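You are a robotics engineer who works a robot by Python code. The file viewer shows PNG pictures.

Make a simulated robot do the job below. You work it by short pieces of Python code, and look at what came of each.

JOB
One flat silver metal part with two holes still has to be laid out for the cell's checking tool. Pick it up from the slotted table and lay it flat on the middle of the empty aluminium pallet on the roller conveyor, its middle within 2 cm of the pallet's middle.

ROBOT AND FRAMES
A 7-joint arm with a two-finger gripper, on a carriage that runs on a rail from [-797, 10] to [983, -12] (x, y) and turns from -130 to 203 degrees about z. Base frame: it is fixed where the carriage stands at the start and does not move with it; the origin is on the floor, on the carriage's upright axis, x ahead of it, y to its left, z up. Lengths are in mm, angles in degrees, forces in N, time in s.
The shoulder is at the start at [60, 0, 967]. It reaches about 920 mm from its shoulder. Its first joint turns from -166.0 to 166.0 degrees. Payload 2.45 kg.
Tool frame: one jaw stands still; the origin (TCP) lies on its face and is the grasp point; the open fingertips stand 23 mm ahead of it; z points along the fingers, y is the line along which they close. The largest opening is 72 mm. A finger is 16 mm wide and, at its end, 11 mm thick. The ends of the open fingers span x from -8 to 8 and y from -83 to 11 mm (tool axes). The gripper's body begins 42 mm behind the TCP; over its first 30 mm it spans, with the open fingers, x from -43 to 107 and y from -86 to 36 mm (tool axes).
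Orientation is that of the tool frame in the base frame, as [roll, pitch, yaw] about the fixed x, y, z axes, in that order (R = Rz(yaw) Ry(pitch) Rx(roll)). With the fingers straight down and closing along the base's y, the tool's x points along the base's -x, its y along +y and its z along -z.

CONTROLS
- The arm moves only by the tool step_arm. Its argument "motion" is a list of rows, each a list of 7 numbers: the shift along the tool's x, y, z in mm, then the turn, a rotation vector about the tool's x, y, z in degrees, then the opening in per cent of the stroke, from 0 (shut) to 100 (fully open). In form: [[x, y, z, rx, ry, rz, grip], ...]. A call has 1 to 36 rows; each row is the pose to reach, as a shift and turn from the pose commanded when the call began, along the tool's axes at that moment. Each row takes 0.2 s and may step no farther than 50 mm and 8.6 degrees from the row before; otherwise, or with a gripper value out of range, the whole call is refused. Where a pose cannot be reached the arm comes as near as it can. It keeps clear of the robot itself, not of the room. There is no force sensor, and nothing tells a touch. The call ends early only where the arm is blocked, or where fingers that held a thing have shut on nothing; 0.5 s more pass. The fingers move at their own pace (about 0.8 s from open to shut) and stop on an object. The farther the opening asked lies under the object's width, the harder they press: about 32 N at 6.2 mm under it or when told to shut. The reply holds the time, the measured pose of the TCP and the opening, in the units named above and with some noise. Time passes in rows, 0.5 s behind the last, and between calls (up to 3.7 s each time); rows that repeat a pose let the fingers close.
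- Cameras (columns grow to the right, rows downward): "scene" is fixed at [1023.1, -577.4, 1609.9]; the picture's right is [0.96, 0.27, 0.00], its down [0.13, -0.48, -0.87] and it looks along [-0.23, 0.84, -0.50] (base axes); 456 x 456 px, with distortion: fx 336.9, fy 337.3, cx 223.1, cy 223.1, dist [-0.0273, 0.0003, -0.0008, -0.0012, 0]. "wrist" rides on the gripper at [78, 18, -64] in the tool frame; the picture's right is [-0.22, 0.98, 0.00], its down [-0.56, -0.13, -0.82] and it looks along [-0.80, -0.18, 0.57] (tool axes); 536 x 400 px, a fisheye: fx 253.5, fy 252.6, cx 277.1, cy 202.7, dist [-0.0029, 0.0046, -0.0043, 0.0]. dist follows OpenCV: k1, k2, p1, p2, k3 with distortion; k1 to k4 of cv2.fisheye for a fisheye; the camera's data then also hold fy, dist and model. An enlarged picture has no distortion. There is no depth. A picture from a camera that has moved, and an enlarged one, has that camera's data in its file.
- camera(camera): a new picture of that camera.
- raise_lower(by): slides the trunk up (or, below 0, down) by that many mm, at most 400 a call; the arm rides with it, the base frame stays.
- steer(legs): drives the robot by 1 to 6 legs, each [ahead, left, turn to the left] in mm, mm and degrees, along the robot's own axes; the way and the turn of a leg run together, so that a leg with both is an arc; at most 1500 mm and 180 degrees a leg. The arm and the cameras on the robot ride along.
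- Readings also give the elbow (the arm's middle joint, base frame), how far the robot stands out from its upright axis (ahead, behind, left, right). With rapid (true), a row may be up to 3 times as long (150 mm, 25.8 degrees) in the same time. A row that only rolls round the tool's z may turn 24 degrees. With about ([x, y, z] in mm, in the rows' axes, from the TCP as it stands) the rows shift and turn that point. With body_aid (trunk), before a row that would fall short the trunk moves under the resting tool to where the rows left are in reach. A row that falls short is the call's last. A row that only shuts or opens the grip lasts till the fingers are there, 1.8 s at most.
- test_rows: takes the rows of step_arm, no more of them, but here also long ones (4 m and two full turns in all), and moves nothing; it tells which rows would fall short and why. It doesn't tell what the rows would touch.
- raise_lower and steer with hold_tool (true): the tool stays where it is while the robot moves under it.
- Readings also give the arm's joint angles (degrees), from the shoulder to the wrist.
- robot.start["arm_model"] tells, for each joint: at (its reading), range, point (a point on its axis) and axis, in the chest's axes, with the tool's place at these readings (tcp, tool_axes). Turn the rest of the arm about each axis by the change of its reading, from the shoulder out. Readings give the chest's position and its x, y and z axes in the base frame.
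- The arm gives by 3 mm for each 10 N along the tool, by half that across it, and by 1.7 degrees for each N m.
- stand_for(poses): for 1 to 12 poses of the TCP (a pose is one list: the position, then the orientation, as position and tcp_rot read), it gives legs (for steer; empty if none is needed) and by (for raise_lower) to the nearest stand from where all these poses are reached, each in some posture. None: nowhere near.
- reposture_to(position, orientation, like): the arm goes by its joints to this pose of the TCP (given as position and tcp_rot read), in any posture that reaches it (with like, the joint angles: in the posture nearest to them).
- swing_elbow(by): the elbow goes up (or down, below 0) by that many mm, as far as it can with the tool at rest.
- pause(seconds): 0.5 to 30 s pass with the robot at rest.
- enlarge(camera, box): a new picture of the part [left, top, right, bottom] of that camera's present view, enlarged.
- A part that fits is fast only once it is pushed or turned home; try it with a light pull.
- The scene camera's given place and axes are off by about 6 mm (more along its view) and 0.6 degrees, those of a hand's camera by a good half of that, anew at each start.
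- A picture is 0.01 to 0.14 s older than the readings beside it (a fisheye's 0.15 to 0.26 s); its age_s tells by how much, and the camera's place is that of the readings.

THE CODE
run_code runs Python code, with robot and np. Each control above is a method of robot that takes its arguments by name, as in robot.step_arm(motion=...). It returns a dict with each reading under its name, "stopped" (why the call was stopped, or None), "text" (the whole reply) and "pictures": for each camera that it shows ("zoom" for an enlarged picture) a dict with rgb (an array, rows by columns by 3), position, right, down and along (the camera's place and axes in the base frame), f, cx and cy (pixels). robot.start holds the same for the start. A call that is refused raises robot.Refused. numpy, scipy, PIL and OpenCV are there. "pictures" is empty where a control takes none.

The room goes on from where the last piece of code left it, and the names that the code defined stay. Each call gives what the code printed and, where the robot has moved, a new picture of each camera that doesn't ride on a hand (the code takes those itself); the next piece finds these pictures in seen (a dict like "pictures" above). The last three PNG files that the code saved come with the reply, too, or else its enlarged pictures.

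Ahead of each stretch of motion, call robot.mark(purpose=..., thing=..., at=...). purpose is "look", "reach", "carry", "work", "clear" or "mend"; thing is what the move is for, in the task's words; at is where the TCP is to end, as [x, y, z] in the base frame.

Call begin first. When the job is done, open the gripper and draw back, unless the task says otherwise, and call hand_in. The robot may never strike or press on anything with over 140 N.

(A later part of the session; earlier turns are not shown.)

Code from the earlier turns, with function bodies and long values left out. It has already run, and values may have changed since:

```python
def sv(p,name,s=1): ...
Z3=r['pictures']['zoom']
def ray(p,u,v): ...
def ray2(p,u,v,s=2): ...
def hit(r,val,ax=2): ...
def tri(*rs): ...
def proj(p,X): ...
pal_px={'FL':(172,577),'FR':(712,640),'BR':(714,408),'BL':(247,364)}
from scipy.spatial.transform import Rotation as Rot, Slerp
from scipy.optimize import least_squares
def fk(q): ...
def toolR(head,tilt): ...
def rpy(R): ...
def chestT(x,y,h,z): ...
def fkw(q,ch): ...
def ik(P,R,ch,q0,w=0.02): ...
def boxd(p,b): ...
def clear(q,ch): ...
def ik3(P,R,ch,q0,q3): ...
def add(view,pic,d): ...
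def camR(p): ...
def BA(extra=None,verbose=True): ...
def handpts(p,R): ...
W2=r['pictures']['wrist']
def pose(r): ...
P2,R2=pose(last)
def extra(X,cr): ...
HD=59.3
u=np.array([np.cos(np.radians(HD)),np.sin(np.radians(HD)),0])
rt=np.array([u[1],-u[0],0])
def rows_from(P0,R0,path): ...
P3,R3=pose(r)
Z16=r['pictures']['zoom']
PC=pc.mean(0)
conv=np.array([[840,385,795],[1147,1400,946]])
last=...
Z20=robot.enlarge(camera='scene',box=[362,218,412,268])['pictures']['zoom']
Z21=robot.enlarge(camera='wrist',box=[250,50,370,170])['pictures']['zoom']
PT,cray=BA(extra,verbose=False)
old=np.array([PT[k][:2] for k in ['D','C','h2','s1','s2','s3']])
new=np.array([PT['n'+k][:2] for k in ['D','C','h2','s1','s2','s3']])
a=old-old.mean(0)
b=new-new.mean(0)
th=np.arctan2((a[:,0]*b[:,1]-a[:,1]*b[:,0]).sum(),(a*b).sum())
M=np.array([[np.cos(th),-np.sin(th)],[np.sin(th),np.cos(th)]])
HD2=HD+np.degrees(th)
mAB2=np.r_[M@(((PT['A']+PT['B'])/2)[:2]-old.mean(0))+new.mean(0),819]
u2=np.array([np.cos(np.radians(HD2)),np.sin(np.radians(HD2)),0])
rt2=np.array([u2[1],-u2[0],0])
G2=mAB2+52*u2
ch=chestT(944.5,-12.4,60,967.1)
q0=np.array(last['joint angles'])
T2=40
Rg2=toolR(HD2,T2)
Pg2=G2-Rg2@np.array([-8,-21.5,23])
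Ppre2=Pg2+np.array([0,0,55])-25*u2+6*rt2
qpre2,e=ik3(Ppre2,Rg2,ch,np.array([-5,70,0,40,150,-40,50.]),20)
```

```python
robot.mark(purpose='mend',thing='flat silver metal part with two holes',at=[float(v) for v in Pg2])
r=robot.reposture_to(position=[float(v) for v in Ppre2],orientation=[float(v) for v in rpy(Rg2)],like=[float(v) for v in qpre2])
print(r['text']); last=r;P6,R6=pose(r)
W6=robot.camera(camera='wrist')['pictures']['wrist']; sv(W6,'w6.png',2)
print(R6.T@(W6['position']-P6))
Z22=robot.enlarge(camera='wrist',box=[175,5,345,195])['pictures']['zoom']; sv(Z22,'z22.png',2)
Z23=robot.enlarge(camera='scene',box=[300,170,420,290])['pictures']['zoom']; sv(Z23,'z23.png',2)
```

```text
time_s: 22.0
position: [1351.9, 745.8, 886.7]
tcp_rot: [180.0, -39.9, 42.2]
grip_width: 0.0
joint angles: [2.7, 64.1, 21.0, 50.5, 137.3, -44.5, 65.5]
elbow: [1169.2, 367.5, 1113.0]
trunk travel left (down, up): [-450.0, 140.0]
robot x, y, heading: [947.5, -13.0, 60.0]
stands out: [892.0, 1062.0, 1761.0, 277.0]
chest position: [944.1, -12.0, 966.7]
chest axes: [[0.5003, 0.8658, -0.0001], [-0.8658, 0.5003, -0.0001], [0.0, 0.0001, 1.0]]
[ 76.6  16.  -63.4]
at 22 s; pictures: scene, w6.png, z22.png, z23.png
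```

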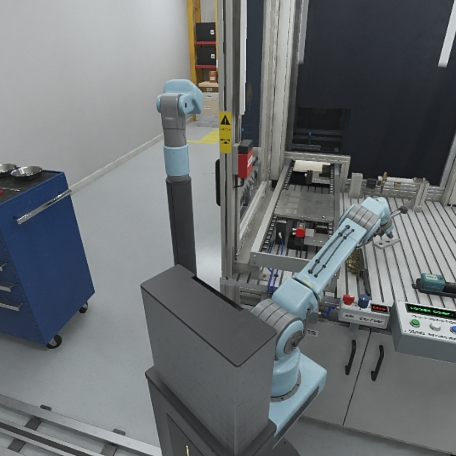

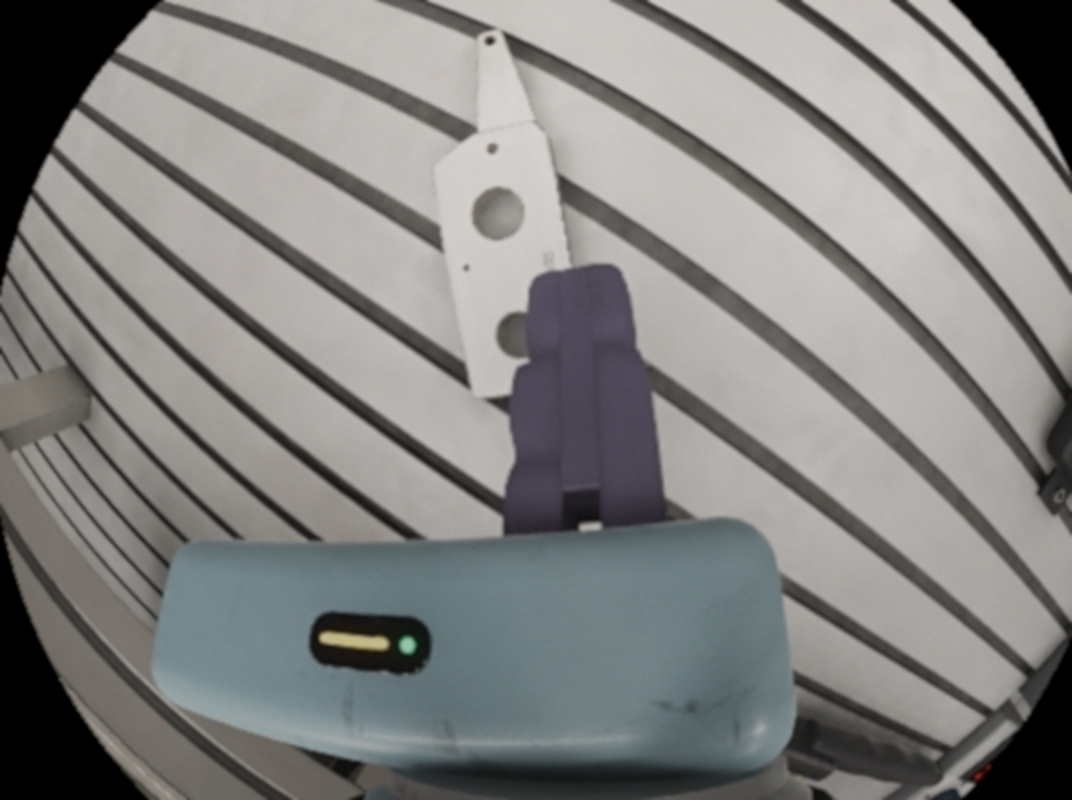

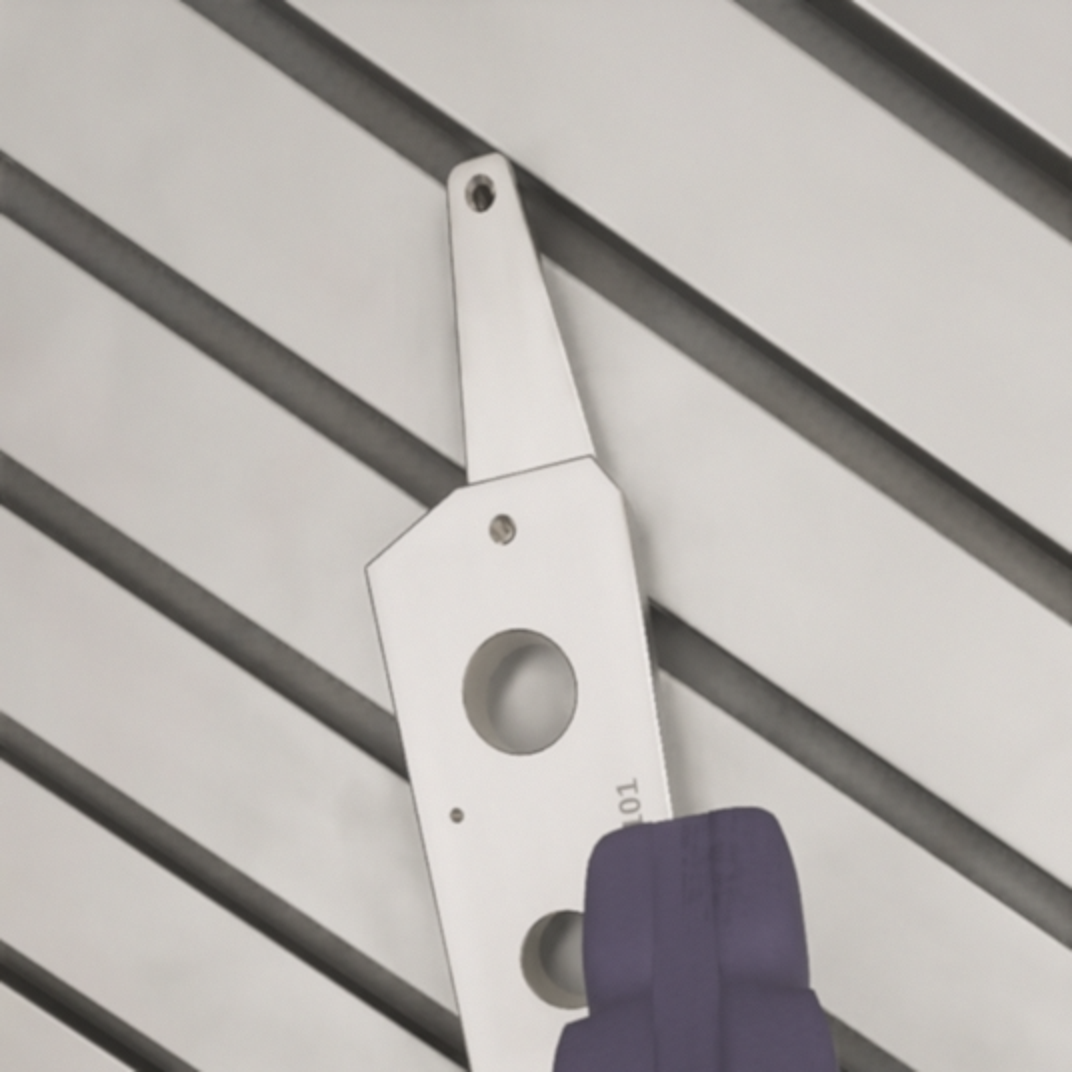

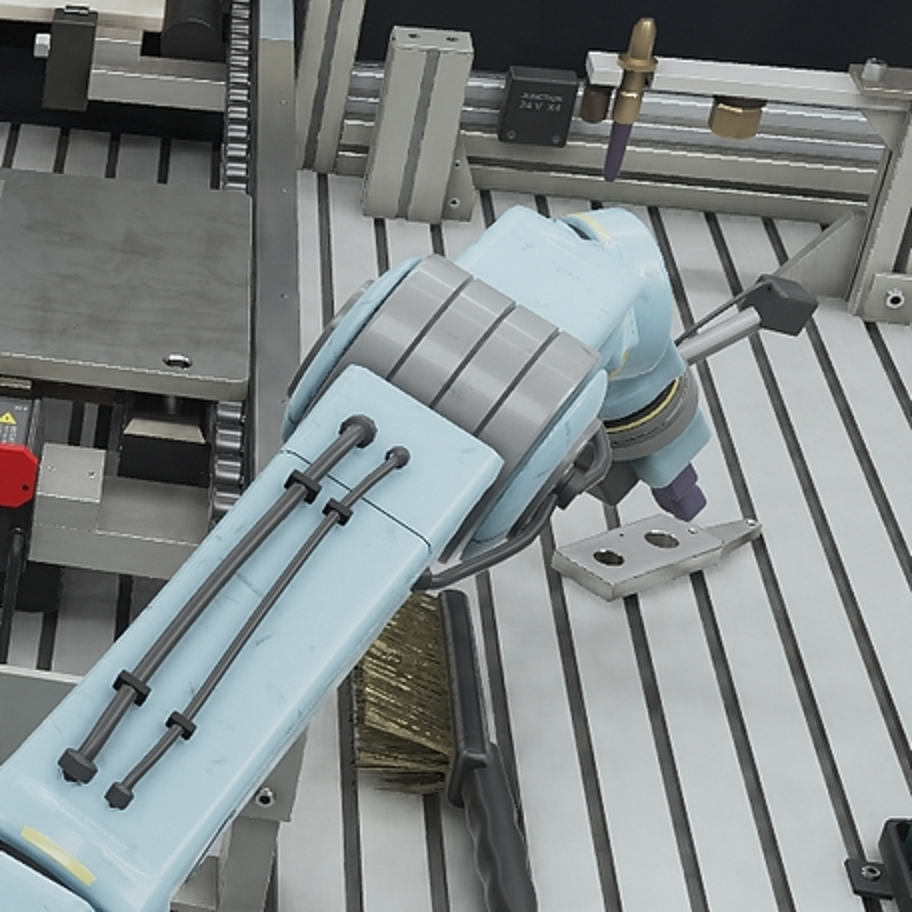

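```python
def tray(p,u_,v_):
    # ray in tool frame, through the mount as calibrated in view W2
    q=dict(p);q.update({k:W2[k] for k in ('position','right','down','along')})
    o,d=cray('W2',q,u_,v_);return R2.T@(o-P2)+np.array([0,.3,0]),R2.T@d
Rm=np.column_stack([u,-rt,[0,0,1]]);Om=(PT['A']+PT['B'])/2
MODEL={k:Rm.T@(PT[k]-Om) for k in ['A','B','C','D','h1','h2','s1','s2','s3']};print(MODEL)
def pnp(p,d,flatR=None):
    rs={k:tray(p,*v) for k,v in d.items()}
    R0=R3.T@Rm;t0=R3.T@(Om-P3)
    def f(x):
        R=R0@Rot.from_rotvec(x[3:]).as_matrix()
        res=[np.cross(R@MODEL[k]+x[:3]-o,dd) for k,(o,dd) in rs.items()]
        if flatR is not None: res.append((flatR@R)[:2,2]*100)
        return np.concatenate(res)
    s=least_squares(f,np.r_[t0,0,0,0]);return s.x[:3],R0@Rot.from_rotvec(s.x[3:]).as_matrix(),np.abs(s.fun).max()
d3={'D':(465,571),'C':(705,501),'h1':(652,929),'h2':(608,685),'s1':(547,795),'s2':(592,537),'s3':(576,231)}
t,R,e=pnp(Z16,d3);print(P3+R3@t,rpy(R3@R),e)
d6={'D':(365,568),'C':(621,491),'h2':(520,691),'s1':(457,815),'s2':(502,529),'s3':(480,192)}
t,R,e=pnp(Z22,d6);print(P6+R6@t,rpy(R6@R),e)
t,R,e=pnp(Z22,d6,R6);print(P6+R6@t,rpy(R6@R),e, 'before',mAB2,HD2)
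O6=P6+R6@t;HD3=rpy(R6@R)[2]
```

```text
{'A': array([ 0.1, 20.5, -0.1]), 'B': array([ -0.1, -20.5,   0.1]), 'C': array([ 87.2, -20.6,   0. ]), 'D': array([84.9, 20.7,  0.1]), 'h1': array([20.3, -0.2,  0.1]), 'h2': array([62.7, -0. ,  0.1]), 's1': array([46.3, 14.1,  0.1]), 's2': array([85.8, -1.9,  0.1]), 's3': array([130.4,  -6.5,  -4.1])}
[1338.5  752.6  819.3] [ 0.   0.4 59.1] 0.07461966276851228
[1320.3  754.   819.5] [ 0.5  0.4 42.2] 0.13076637504909172
[1320.2  754.2  818.6] [ 0.   0.  42.1] 0.15734564426408326 before [1319.9  753.3  819. ] 42.17360503878275
at 22 s; pictures: none, as the robot has not moved
```

```python
HD3=42.15
u2=np.array([np.cos(np.radians(HD3)),np.sin(np.radians(HD3)),0]);rt2=np.array([u2[1],-u2[0],0])
G2=O6+52.5*u2;G2[2]=808.4
Rg2=toolR(HD3,39.9);Pg2=G2-Rg2@np.array([-8,-21.3,23])
D=Pg2-P6;lat=D@rt2;print(Pg2,D,lat)
ss=[.08,.22,.38,.54,.69,.82,.92,.98,1];ls=[.03,.08,.15,.22,.3,.42,.6,.85,1]
sl=Slerp([0,1],Rot.from_matrix([R6,Rg2]))
path=[(P6+(D-lat*rt2)*s+lat*rt2*l,sl(s).as_matrix(),76) for s,l in zip(ss,ls)]
rows=rows_from(P6,R6,path);t=robot.test_rows(motion=rows)['text'];print(t)
if 'every row' in t:
    r=robot.step_arm(motion=rows);print(r['text']);last=r;P7,R7=pose(r)
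    Z24=robot.enlarge(camera='wrist',box=[130,0,350,270])['pictures']['zoom']; sv(Z24,'z24.png',2)
    Z25=robot.enlarge(camera='scene',box=[300,170,420,290])['pictures']['zoom']; sv(Z25,'z25.png',2)
```

```text
[1367.   767.9  831.2] [ 15.1  22.1 -55.5] -6.227947681375678
every row is in reach
time_s: 24.0
position: [1367.5, 766.5, 833.2]
tcp_rot: [-179.9, -39.9, 42.1]
grip_width: 54.2
joint angles: [1.6, 74.3, 22.9, 37.2, 137.9, -46.4, 61.3]
elbow: [1172.5, 388.0, 1044.0]
joints allow a turn about the tool's z of: [120.0, -240.0]
trunk travel left (down, up): [-450.0, 140.0]
robot x, y, heading: [947.5, -13.0, 60.0]
stands out: [924.0, 1062.0, 1761.0, 277.0]
chest position: [944.0, -12.4, 966.8]
chest axes: [[0.5004, 0.8658, 0.0004], [-0.8658, 0.5004, 0.0001], [-0.0001, -0.0003, 1.0]]
at 24 s; pictures: scene, z24.png, z25.png
```

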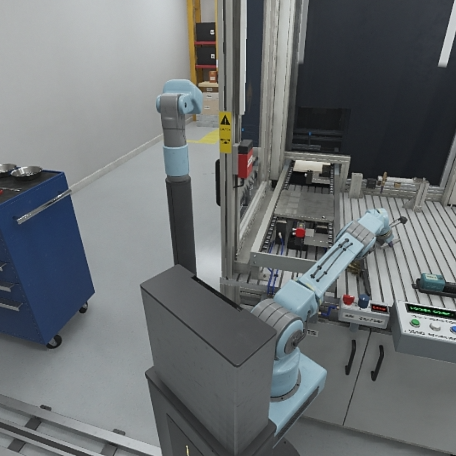

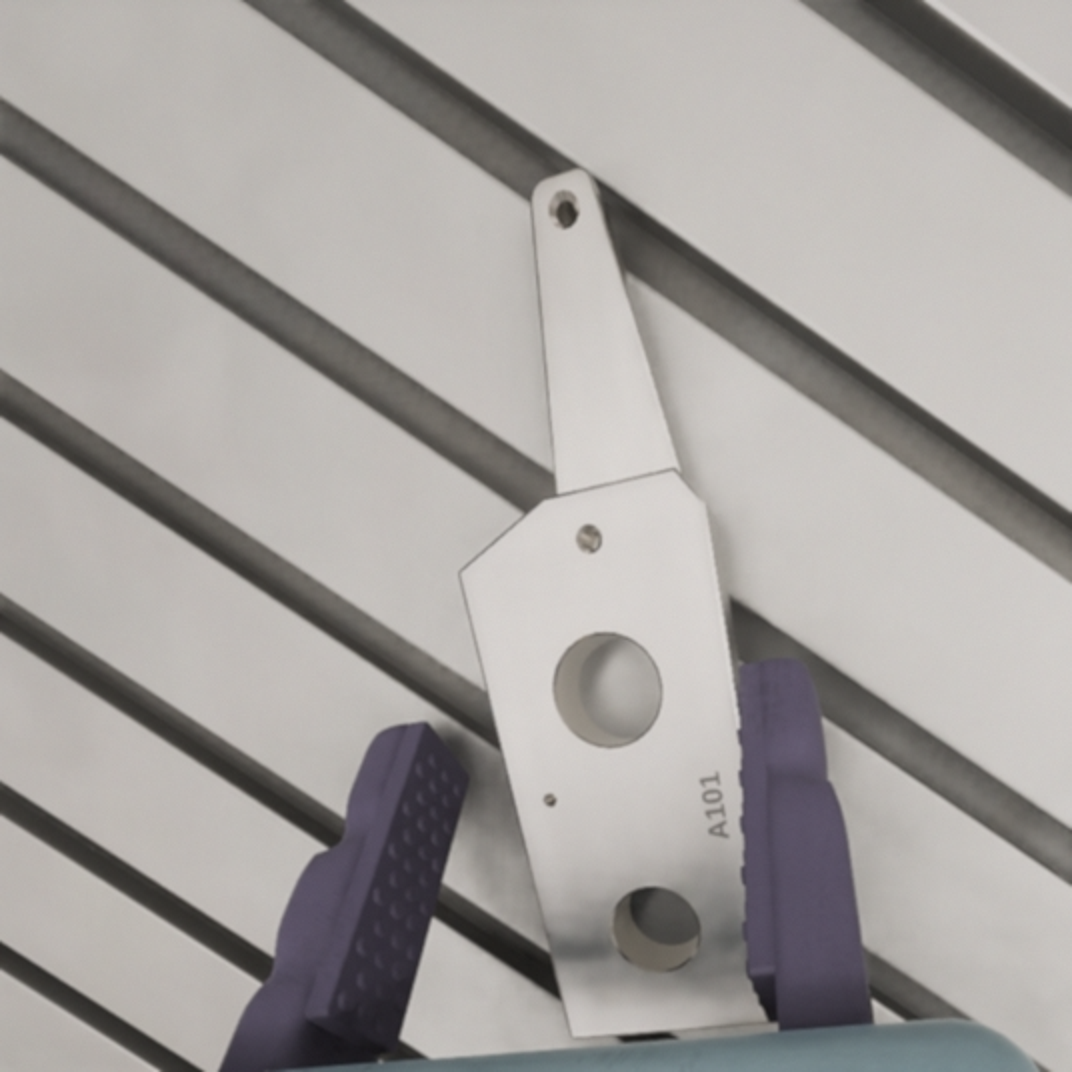

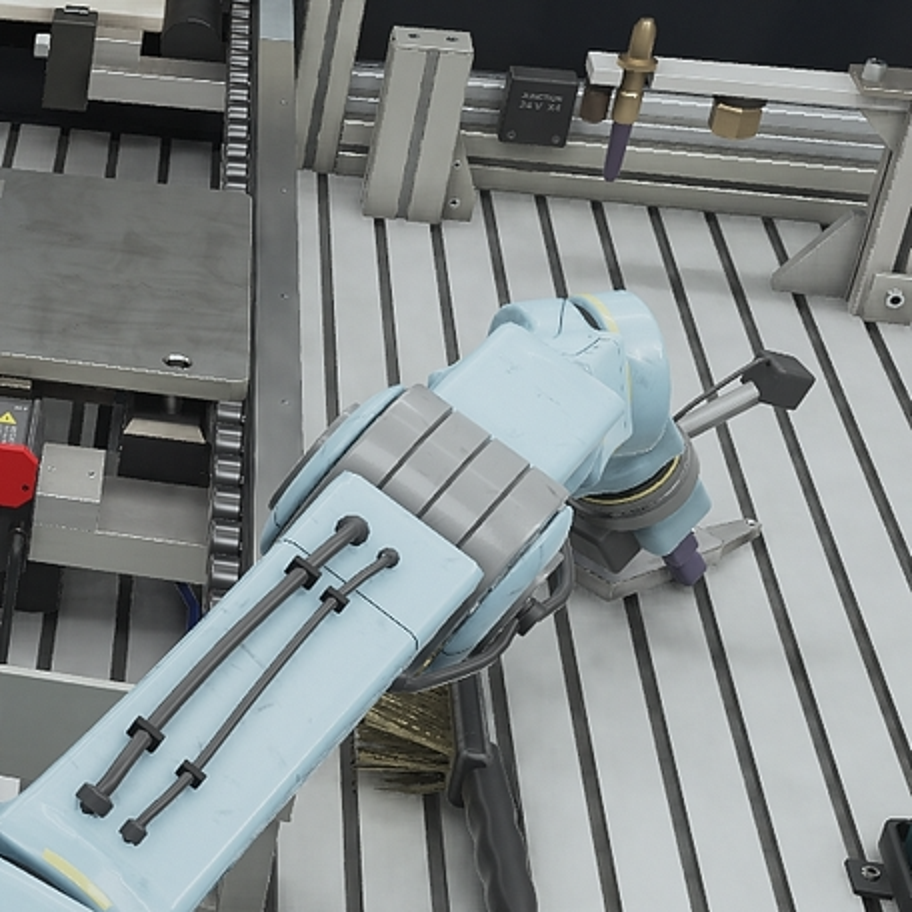

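```python
d7={'A':(573,1036),'D':(459,573),'C':(704,502),'h1':(656,929),'h2':(608,689),'s1':(550,799),'s2':(589,539),'s3':(564,209)}
for pic,d,P_,R_ in ((Z16,d3,P3,R3),(Z24,d7,P7,R7)):
    t,R,e=pnp(pic,d);print(P_+R_@t,rpy(R_@R),e,'tip in part frame',R.T@(np.array([-8,0,23])-t))
Z26=robot.enlarge(camera='scene',box=[305,235,365,295])['pictures']['zoom']; sv(Z26,'z26.png',2)
Z27=robot.enlarge(camera='scene',box=[368,222,408,262])['pictures']['zoom']; sv(Z27,'z27.png',2)
W7=robot.camera(camera='wrist')['pictures']['wrist']; sv(W7,'w7.png',2)
print(R7.T@(W7['position']-P7))
for q in ([-9.3,74.3,-25.8,39.9,30.2,30.3,156.9],[2.7,64.1,21.0,50.5,137.3,-44.5,65.5],last['joint angles']): print(fkw(np.array(q),ch)[0])
```

```text
[1338.5  752.6  819.3] [ 0.   0.4 59.1] 0.07461966276851228 tip in part frame [ 50.2 -22.   -9.5]
[1321.9  754.8  819.7] [ 0.1  0.1 42.2] 0.11171215999132755 tip in part frame [ 50.3 -21.9  -9.2]
[ 77.1  15.9 -64.1]
[1377.4  775.8  832.6]
[1351.4  744.7  886.1]
[1367.   765.6  833. ]
at 24 s; pictures: z26.png, z27.png, w7.png
```

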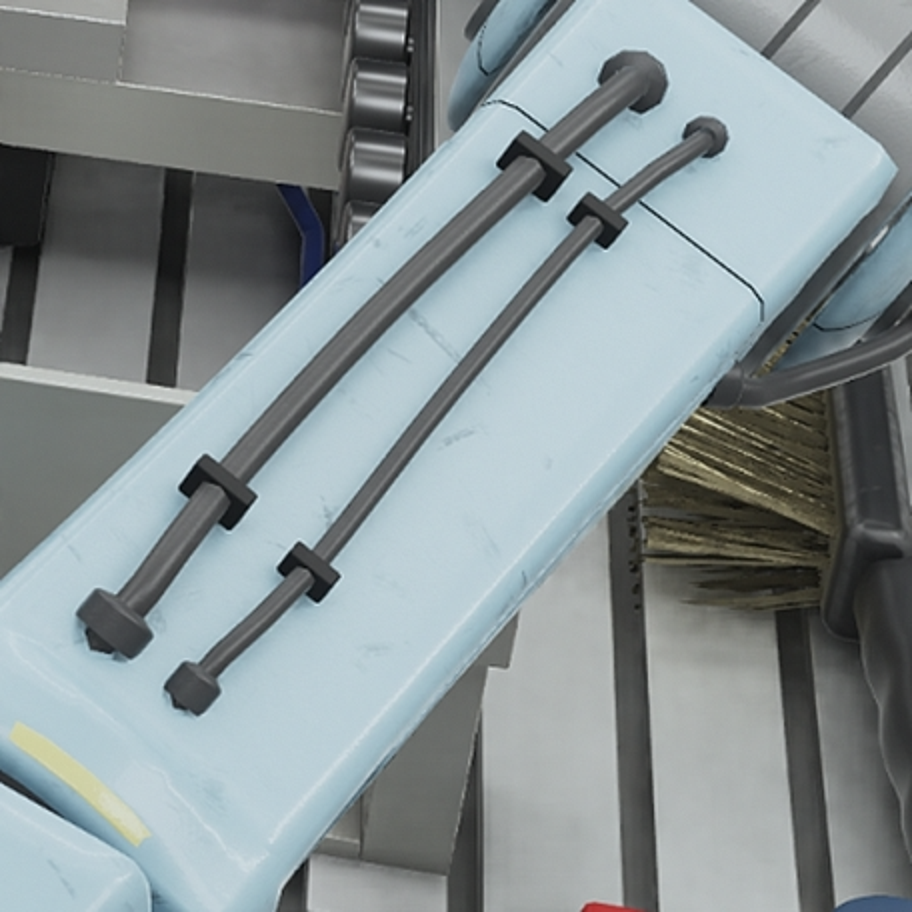

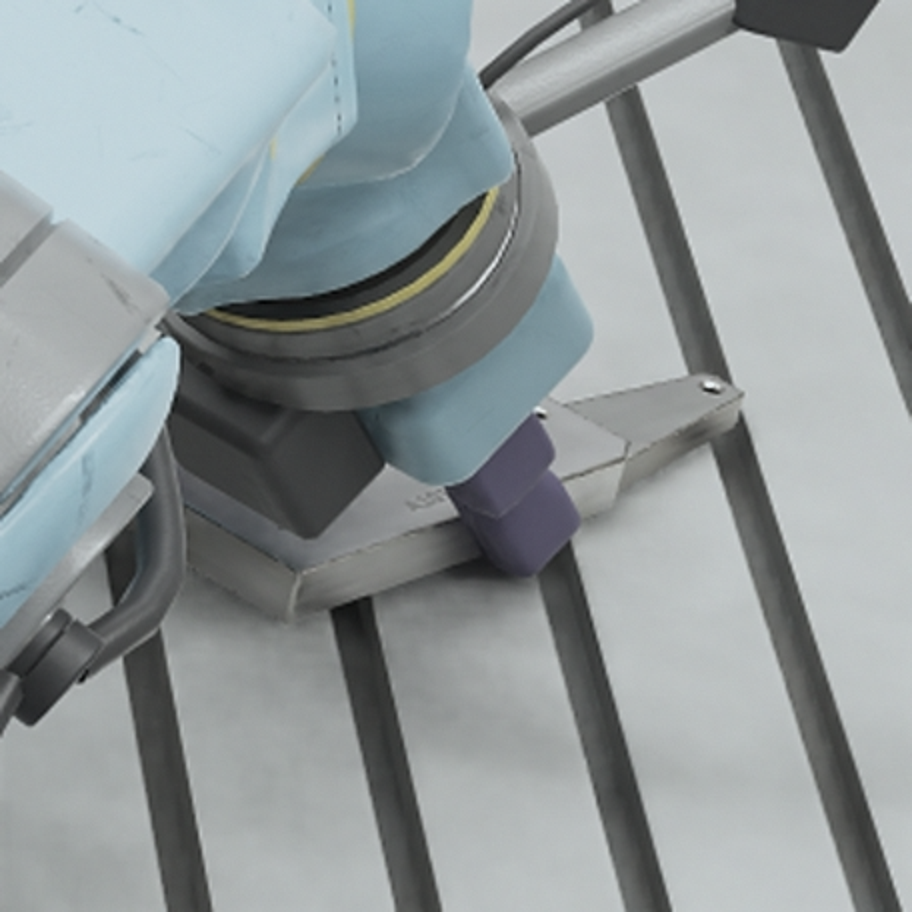

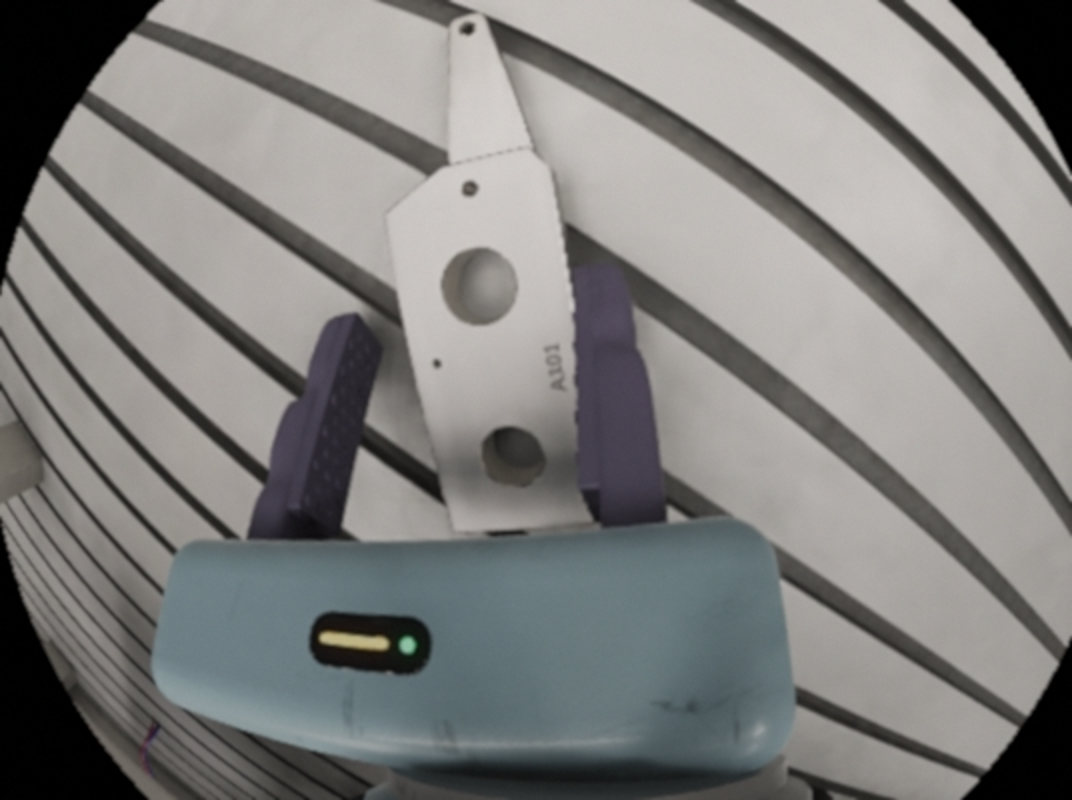

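```python
d=R7.T@np.array([0,0,2.2])
r=robot.step_arm(motion=[[*map(float,d),0,0,0,0]]*4);print(r['position'],r['tcp_rot'],r['grip_width'],r['stopped']);last=r
P8,R8=pose(r)
Z28=robot.enlarge(camera='wrist',box=[130,0,350,270])['pictures']['zoom']; sv(Z28,'z28.png',2)
if 36<last['grip_width']<43:
    rows=[[*map(float,R8.T@(np.array([0,0,h])-0.1*h*u2)),0,0,0,0] for h in (1.5,4.5,9,14,18)]
    r=robot.step_arm(motion=rows);print(r['position'],r['tcp_rot'],r['grip_width'],r['stopped']);last=r
    P9,R9=pose(r)
    Z29=robot.enlarge(camera='wrist',box=[130,0,350,270])['pictures']['zoom']; sv(Z29,'z29.png',2)
    Z30=robot.enlarge(camera='scene',box=[368,222,408,262])['pictures']['zoom']; sv(Z30,'z30.png',2)
```

```text
[1366.5, 768.6, 831.9] [-179.9, -39.9, 42.1] 41.3 None
[1364.7, 766.0, 850.9] [-179.9, -39.9, 42.2] 41.3 None
at 27 s; pictures: scene, z28.png, z29.png, z30.png
```

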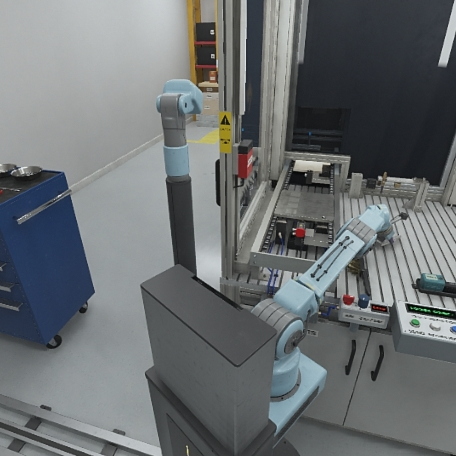

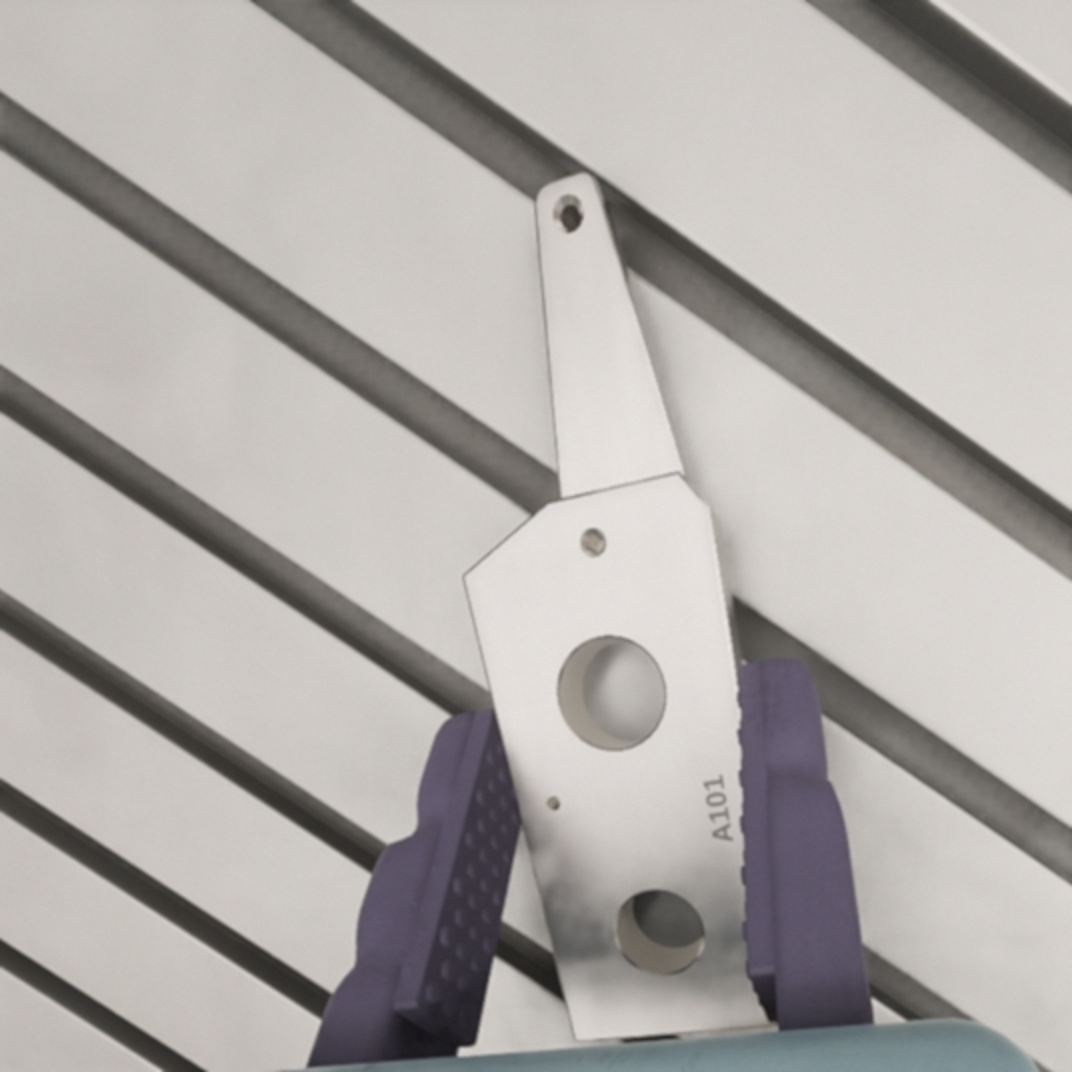

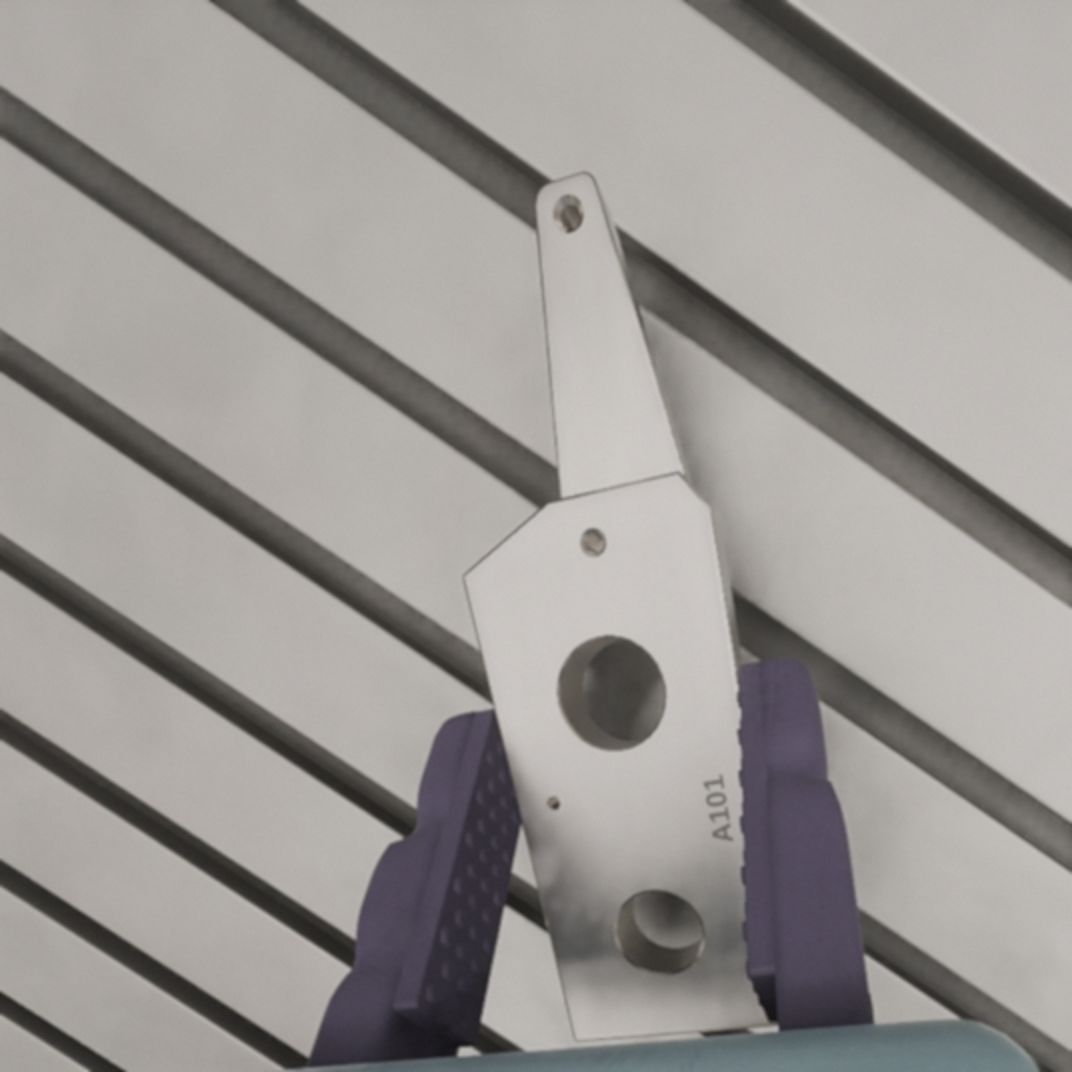

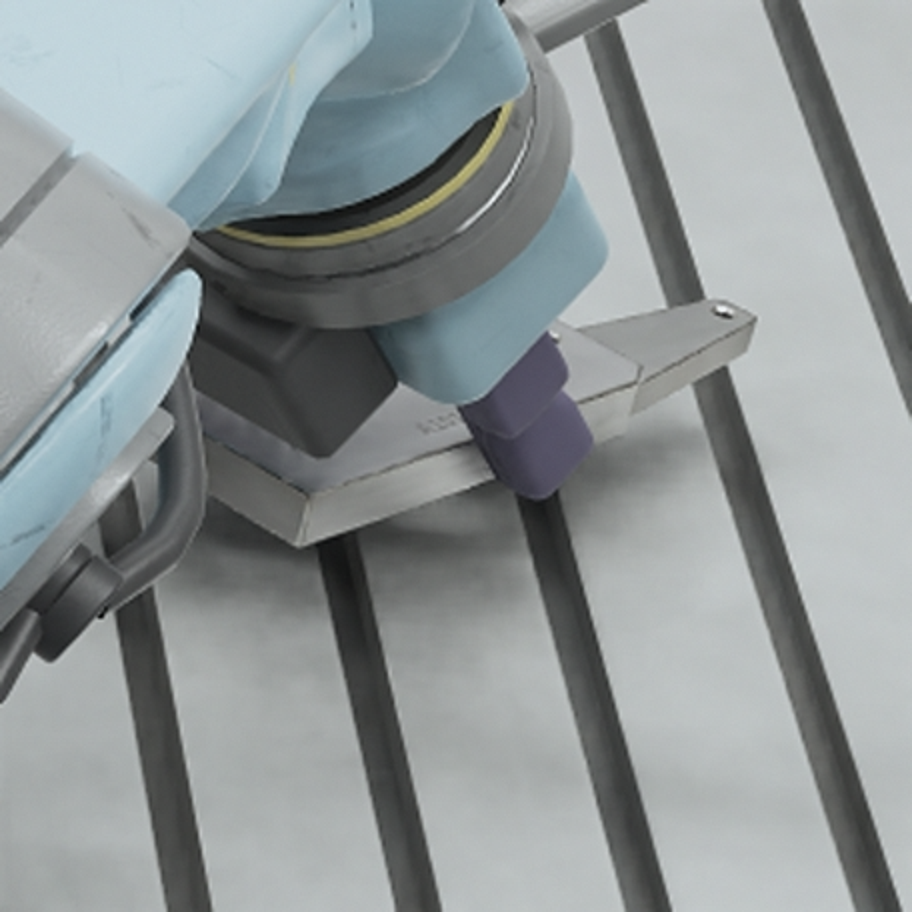

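```python
d9={'A':(576,1039),'D':(464,575),'C':(709,506),'h1':(660,931),'h2':(612,692),'s1':(553,802),'s2':(593,542),'s3':(568,213)}
tH,RH,e=pnp(Z29,d9);print('tip in part frame',RH.T@(np.array([-8,0,23])-tH),rpy(R9@RH),e)
midT=tH+RH@np.array([60,0,0])   # part's middle (top face) in the tool frame
Rp=toolR(66,39.9)
Pp=np.array([PC[0],PC[1],0])-Rp@midT;Pp[2]=832.6+138.6
Ph=Pp+np.array([0,0,28]);print(Pp)
ctrl=np.array([P9,P9+np.array([-12,-22,150]),[1340,750,1050],[1200,785,1025],Ph+np.array([10,0,30]),Ph])
from math import comb
tt=np.linspace(0,1,400);n=len(ctrl)-1
B=sum(comb(n,i)*((1-tt)**(n-i)*tt**i)[:,None]*ctrl[i] for i in range(n+1))
L=np.r_[0,np.cumsum(np.linalg.norm(np.diff(B,axis=0),axis=1))];print(L[-1])
sl=Slerp([0,1],Rot.from_matrix([R9,Rp]));path=[];q=np.array(last['joint angles']);ok=True
partT=np.array([tH+RH@np.array([a,b,-12]) for a in (0,90,135) for b in (-21,21)])
for t in np.linspace(0,1,29)[1:]:
    s=3*t*t-2*t**3;P=np.array([np.interp(s*L[-1],L,B[:,i]) for i in range(3)])
    R=sl(np.clip((P9[0]-P[0])/(P9[0]-Ph[0]),0,1)).as_matrix();path.append((P,R,0))
    q,e=ik3(P,R,ch,q,23);hc=boxd(handpts(P,R),conv).min();pcx=boxd(partT@R.T+P,conv).min()
    print(P,round(hc),round(pcx),np.array(clear(q,ch)),q[3:],round(e,1)); ok&=hc>20 and pcx>20 and e<.5
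rows=rows_from(P9,R9,path);t=robot.test_rows(motion=rows)['text'];print(t,ok)
if ok and 'every row' in t:
    robot.mark(purpose='carry',thing='flat silver metal part with two holes',at=[float(v) for v in Pp])
    r=robot.step_arm(motion=rows);print(r['text']);last=r;P10,R10=pose(r)
    W10=robot.camera(camera='wrist')['pictures']['wrist']; sv(W10,'w10.png',2)
    Z31=robot.enlarge(camera='wrist',box=[130,0,350,270])['pictures']['zoom']; sv(Z31,'z31.png',2)
    Z32=robot.enlarge(camera='scene',box=[225,140,365,280])['pictures']['zoom']; sv(Z32,'z32.png',2)
```

```text
tip in part frame [ 50.9 -21.4  -8.9] [ 0.7  0.2 42.3] 0.1289486716570991
[1013.7  791.5  971.2]
475.5719829498138
[1364.6  765.7  852.7] 93 158 [107.6 300.7] [ 37.8 139.5 -47.5  60.5] 0.0
[1364.1  765.   857.7] 92 157 [111.6 301. ] [ 38.3 139.7 -47.6  60.4] 0.0
[1363.5  763.9  865.9] 92 157 [117.8 301.4] [ 39.  140.1 -48.   60.4] 0.0
[1362.4  762.4  876.9] 91 156 [125.8 301.9] [ 39.7 140.7 -48.4  60.2] 0.0
[1361.   760.6  890.4] 89 154 [134.9 302.2] [ 40.5 141.6 -49.1  59.9] 0.0
[1359.   758.8  906.3] 87 152 [144.7 302.3] [ 41.2 142.7 -50.   59.4] 0.0
[1356.   757.   924.1] 86 149 [155.1 302.1] [ 41.7 144.1 -51.2  58.8] 0.0
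[1351.3  755.6  943.5] 88 144 [165.6 301.2] [ 42.  145.6 -52.5  58.2] 0.0
[1343.8  754.9  963.6] 93 137 [175.9 299.6] [ 42.3 147.3 -54.   57.5] 0.0
[1331.9  755.3  983. ] 92 126 [181.6 296.6] [ 42.9 148.7 -55.3  57.1] 0.0
[1314.7  757.2  999.3] 87 111 [182.1 292.2] [ 44.  149.6 -56.2  57.1] 0.0
[1293.2  760.2 1011. ] 82 95 [179.4 286.6] [ 45.7 150.  -56.4  57.4] 0.0
[1269.5  763.8 1018.4] 79 78 [175.  280.1] [ 47.7 149.9 -56.2  58. ] 0.0
[1244.7  767.5 1022.8] 67 64 [170.6 273. ] [ 49.7 149.5 -55.7  58.7] 0.0
[1219.7  771.1 1025.2] 58 55 [167.2 265.4] [ 51.6 149.  -55.1  59.4] 0.0
[1194.7  774.6 1026.1] 57 55 [165.8 257.4] [ 53.3 148.4 -54.6  60.2] 0.0
[1170.3  777.7 1026.1] 57 54 [165.7 249.1] [ 54.7 147.8 -54.   61. ] 0.0
[1146.6  780.6 1025.4] 57 54 [164.9 240.6] [ 56.  147.2 -53.5  61.8] 0.0
[1123.9  783.1 1024.1] 55 52 [163.7 232.2] [ 57.  146.7 -53.1  62.5] 0.0
[1102.6  785.2 1022.4] 54 50 [162. 224.] [ 57.9 146.1 -52.7  63.1] 0.0
[1082.8  787.  1020.3] 52 48 [159.9 213.9] [ 58.5 145.5 -52.3  63.7] 0.0
[1064.9  788.5 1017.9] 49 46 [157.5 202.8] [ 59.1 145.  -52.   64.3] 0.0
[1049.1  789.7 1015.2] 46 43 [154.8 193. ] [ 59.6 144.5 -51.7  64.9] 0.0
[1035.7  790.5 1012. ] 43 40 [151.6 184.7] [ 60.  143.9 -51.3  65.4] 0.0
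[1025.2  791.1 1008.5] 40 36 [148.1 178.3] [ 60.5 143.3 -50.9  65.9] 0.0
[1018.   791.4 1004.5] 36 32 [144.1 174. ] [ 60.9 142.7 -50.5  66.4] 0.0
[1014.4  791.5 1000.8] 32 29 [140.4 172. ] [ 61.3 142.1 -50.   66.8] 0.0
[1013.7  791.5  999.2] 30 27 [138.8 171.6] [ 61.5 141.9 -49.8  67. ] 0.0
every row is in reach True
time_s: 32.7
position: [1015.3, 793.1, 998.7]
tcp_rot: [179.5, -40.0, 66.3]
grip_width: 41.3
joint angles: [-18.0, 50.5, 27.9, 61.4, 137.4, -52.2, 69.7]
elbow: [1026.8, 373.4, 1199.9]
joints allow a turn about the tool's z of: [120.0, -260.0]
trunk travel left (down, up): [-450.0, 140.0]
robot x, y, heading: [947.5, -13.0, 60.0]
stands out: [771.0, 1062.0, 1761.0, 277.0]
chest position: [944.2, -11.4, 968.0]
chest axes: [[0.5003, 0.8658, -0.0001], [-0.8658, 0.5003, 0.0], [0.0001, 0.0001, 1.0]]
at 33 s; pictures: scene, w10.png, z31.png, z32.png
```

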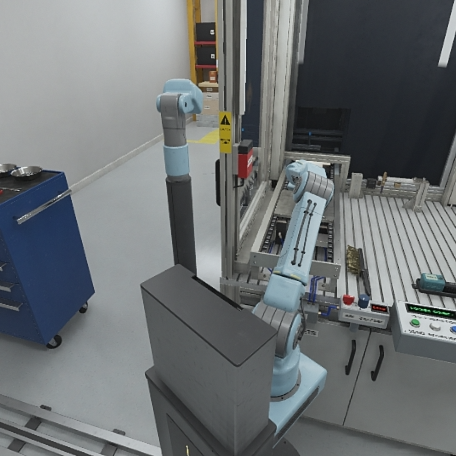

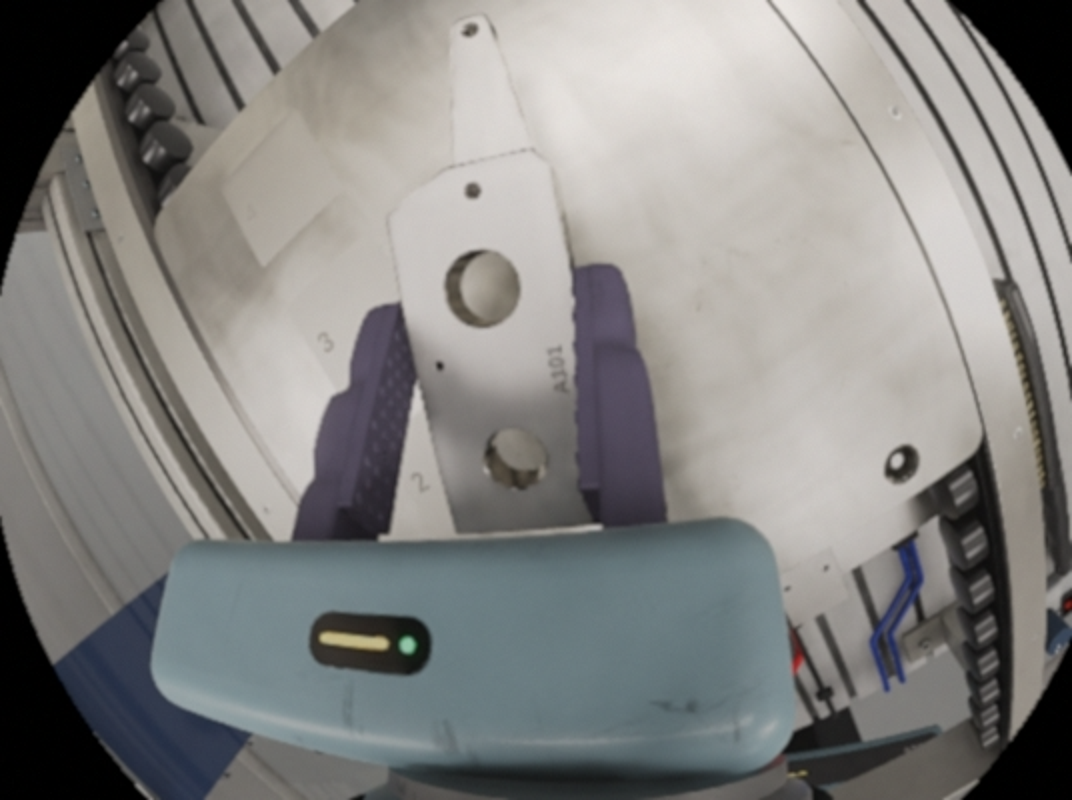

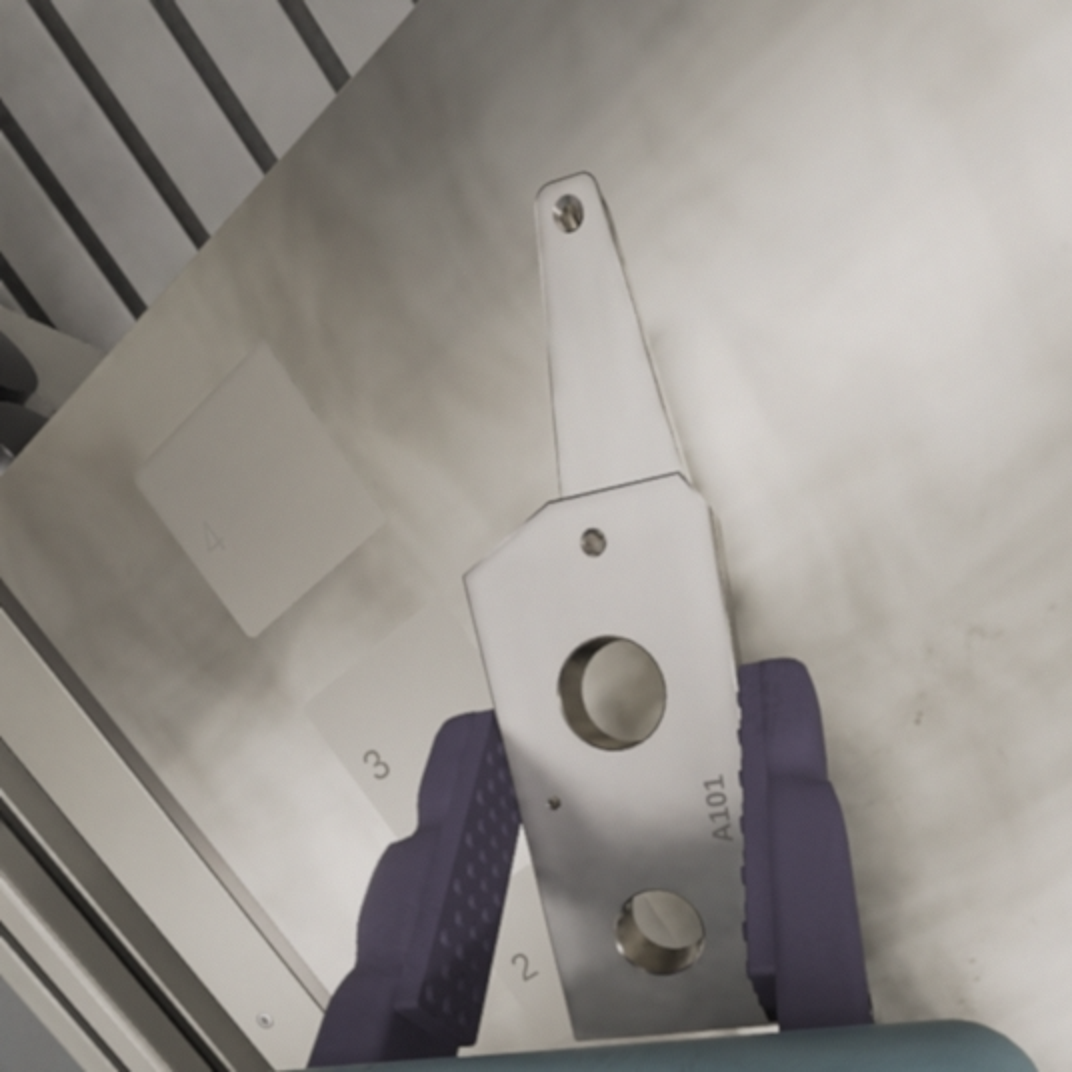

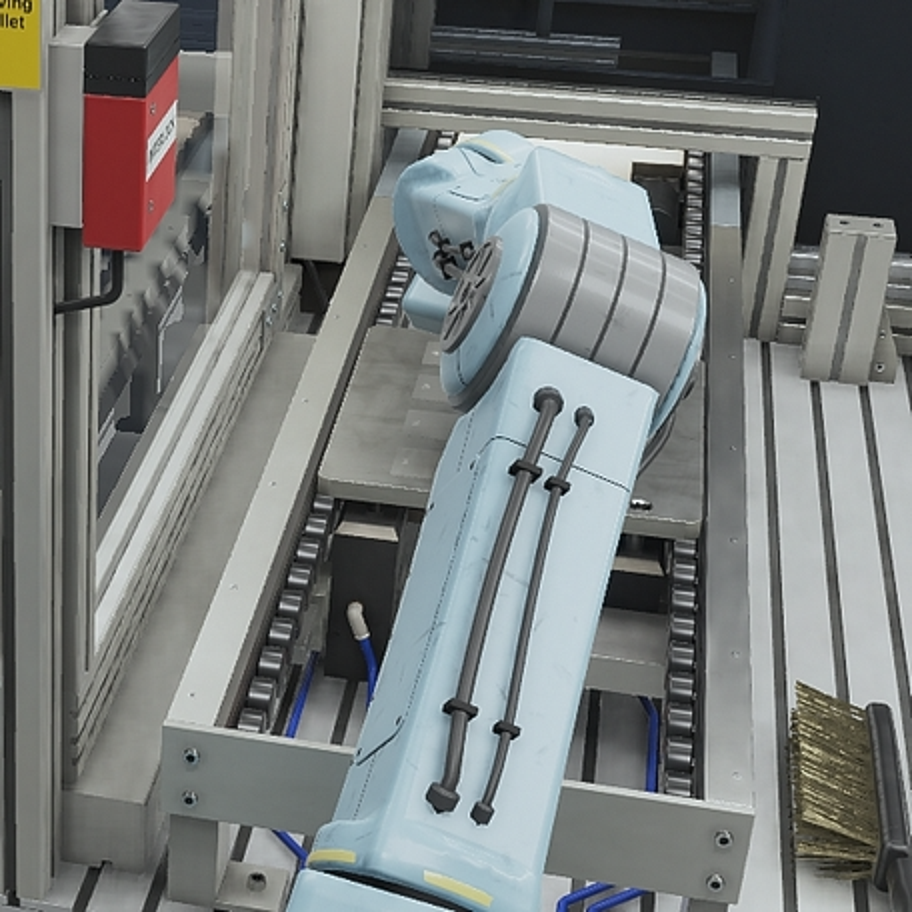

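```python
add('W10',W10,{'palhole':(902,464),'rail3':(1018,432),'rail4':(896,112)})
add('W10',Z31,{'p4BR':(263,342),'p4BL':(134,478),'p4FL':(253,638),'p4FR':(386,521),'lr4':(265,1020),'n3':(376,764),'n2':(523,967)})
add('S',Z3,{'p4BR':(413,394),'p4BL':(326,386),'p4FL':(318,417),'p4FR':(410,426),'lr4':(154,468),'n3':(324,450),'n2':(310,500)})
PT,cray=BA(extra,verbose=False)
for k in ['palhole','rail3','rail4','lr4','p4BR','p4BL','p4FL','p4FR','n3','n2','Abot','h2']: print(k,PT[k])
zp=np.mean([PT[k][2] for k in ['palhole','p4BR','p4BL','p4FL','p4FR','n3','n2']])
for k,uv in {'far':(240,108),'far2':(318,35),'left':(200,365),'left2':(280,510),'right':(850,110),'right2':(945,290),'near':(910,535),'near2':(855,568)}.items(): print(k,hit(cray('W10',W10,*uv),zp))
print(np.array([hit(cray('S',Z3,*v),zp) for v in pal_px.values()]).mean(0))
print('part middle',P10+R10@midT,rpy(R10@RH), R10.T@(W10['position']-P10))
```

```text
palhole [1083.   700.8  947.9]
rail3 [1140.1  676.6  943.5]
rail4 [1141.6  805.5  943.5]
lr4 [855.9 807.8 943.9]
p4BR [972.8 921.1 948.3]
p4BL [928.5 922.4 947.1]
p4FL [928.7 881.4 947.4]
p4FR [973.2 879.9 949.3]
n3 [935.2 842.8 947.7]
n2 [934.7 783.1 948. ]
Abot [1321.4  763.   807.4]
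h2 [1371.1  806.   819.2]
far [953.4 943.1 948. ]
far2 [994.8 941.1 948. ]
left [874.  873.9 948. ]
left2 [867.6 804.2 948. ]
right [1122.3  812.8  948. ]
right2 [1123.3  747.2  948. ]
near [1077.5  670.1  948. ]
near2 [1052.5  670.6  948. ]
[1002.7  813.4  948. ]
part middle [1003.1  818.   984.9] [ 0.2  0.1 66. ] [ 78.1  14.8 -63. ]
at 33 s; pictures: none, as the robot has not moved
```

```python
D=np.array([0.2,-3.7,-26.6])
robot.mark(purpose='carry',thing='flat silver metal part with two holes',at=[float(v) for v in P10+D])
rows=[[*map(float,R10.T@np.array([D[0]*min(1,s/.8),D[1]*min(1,s/.8),D[2]*s])),0,0,0,0] for s in (.15,.4,.64,.8,.9,.96,1)]
r=robot.step_arm(motion=rows);print(r['position'],r['tcp_rot'],r['grip_width'],r['stopped']);last=r;P11,R11=pose(r)
W11=robot.camera(camera='wrist')['pictures']['wrist']; sv(W11,'w11.png',2)
Z33=robot.enlarge(camera='wrist',box=[130,0,350,270])['pictures']['zoom']; sv(Z33,'z33.png',2)
```

```text
[1016.1, 788.2, 972.8] [179.7, -40.0, 66.1] 41.3 None
at 34 s; pictures: scene, w11.png, z33.png
```

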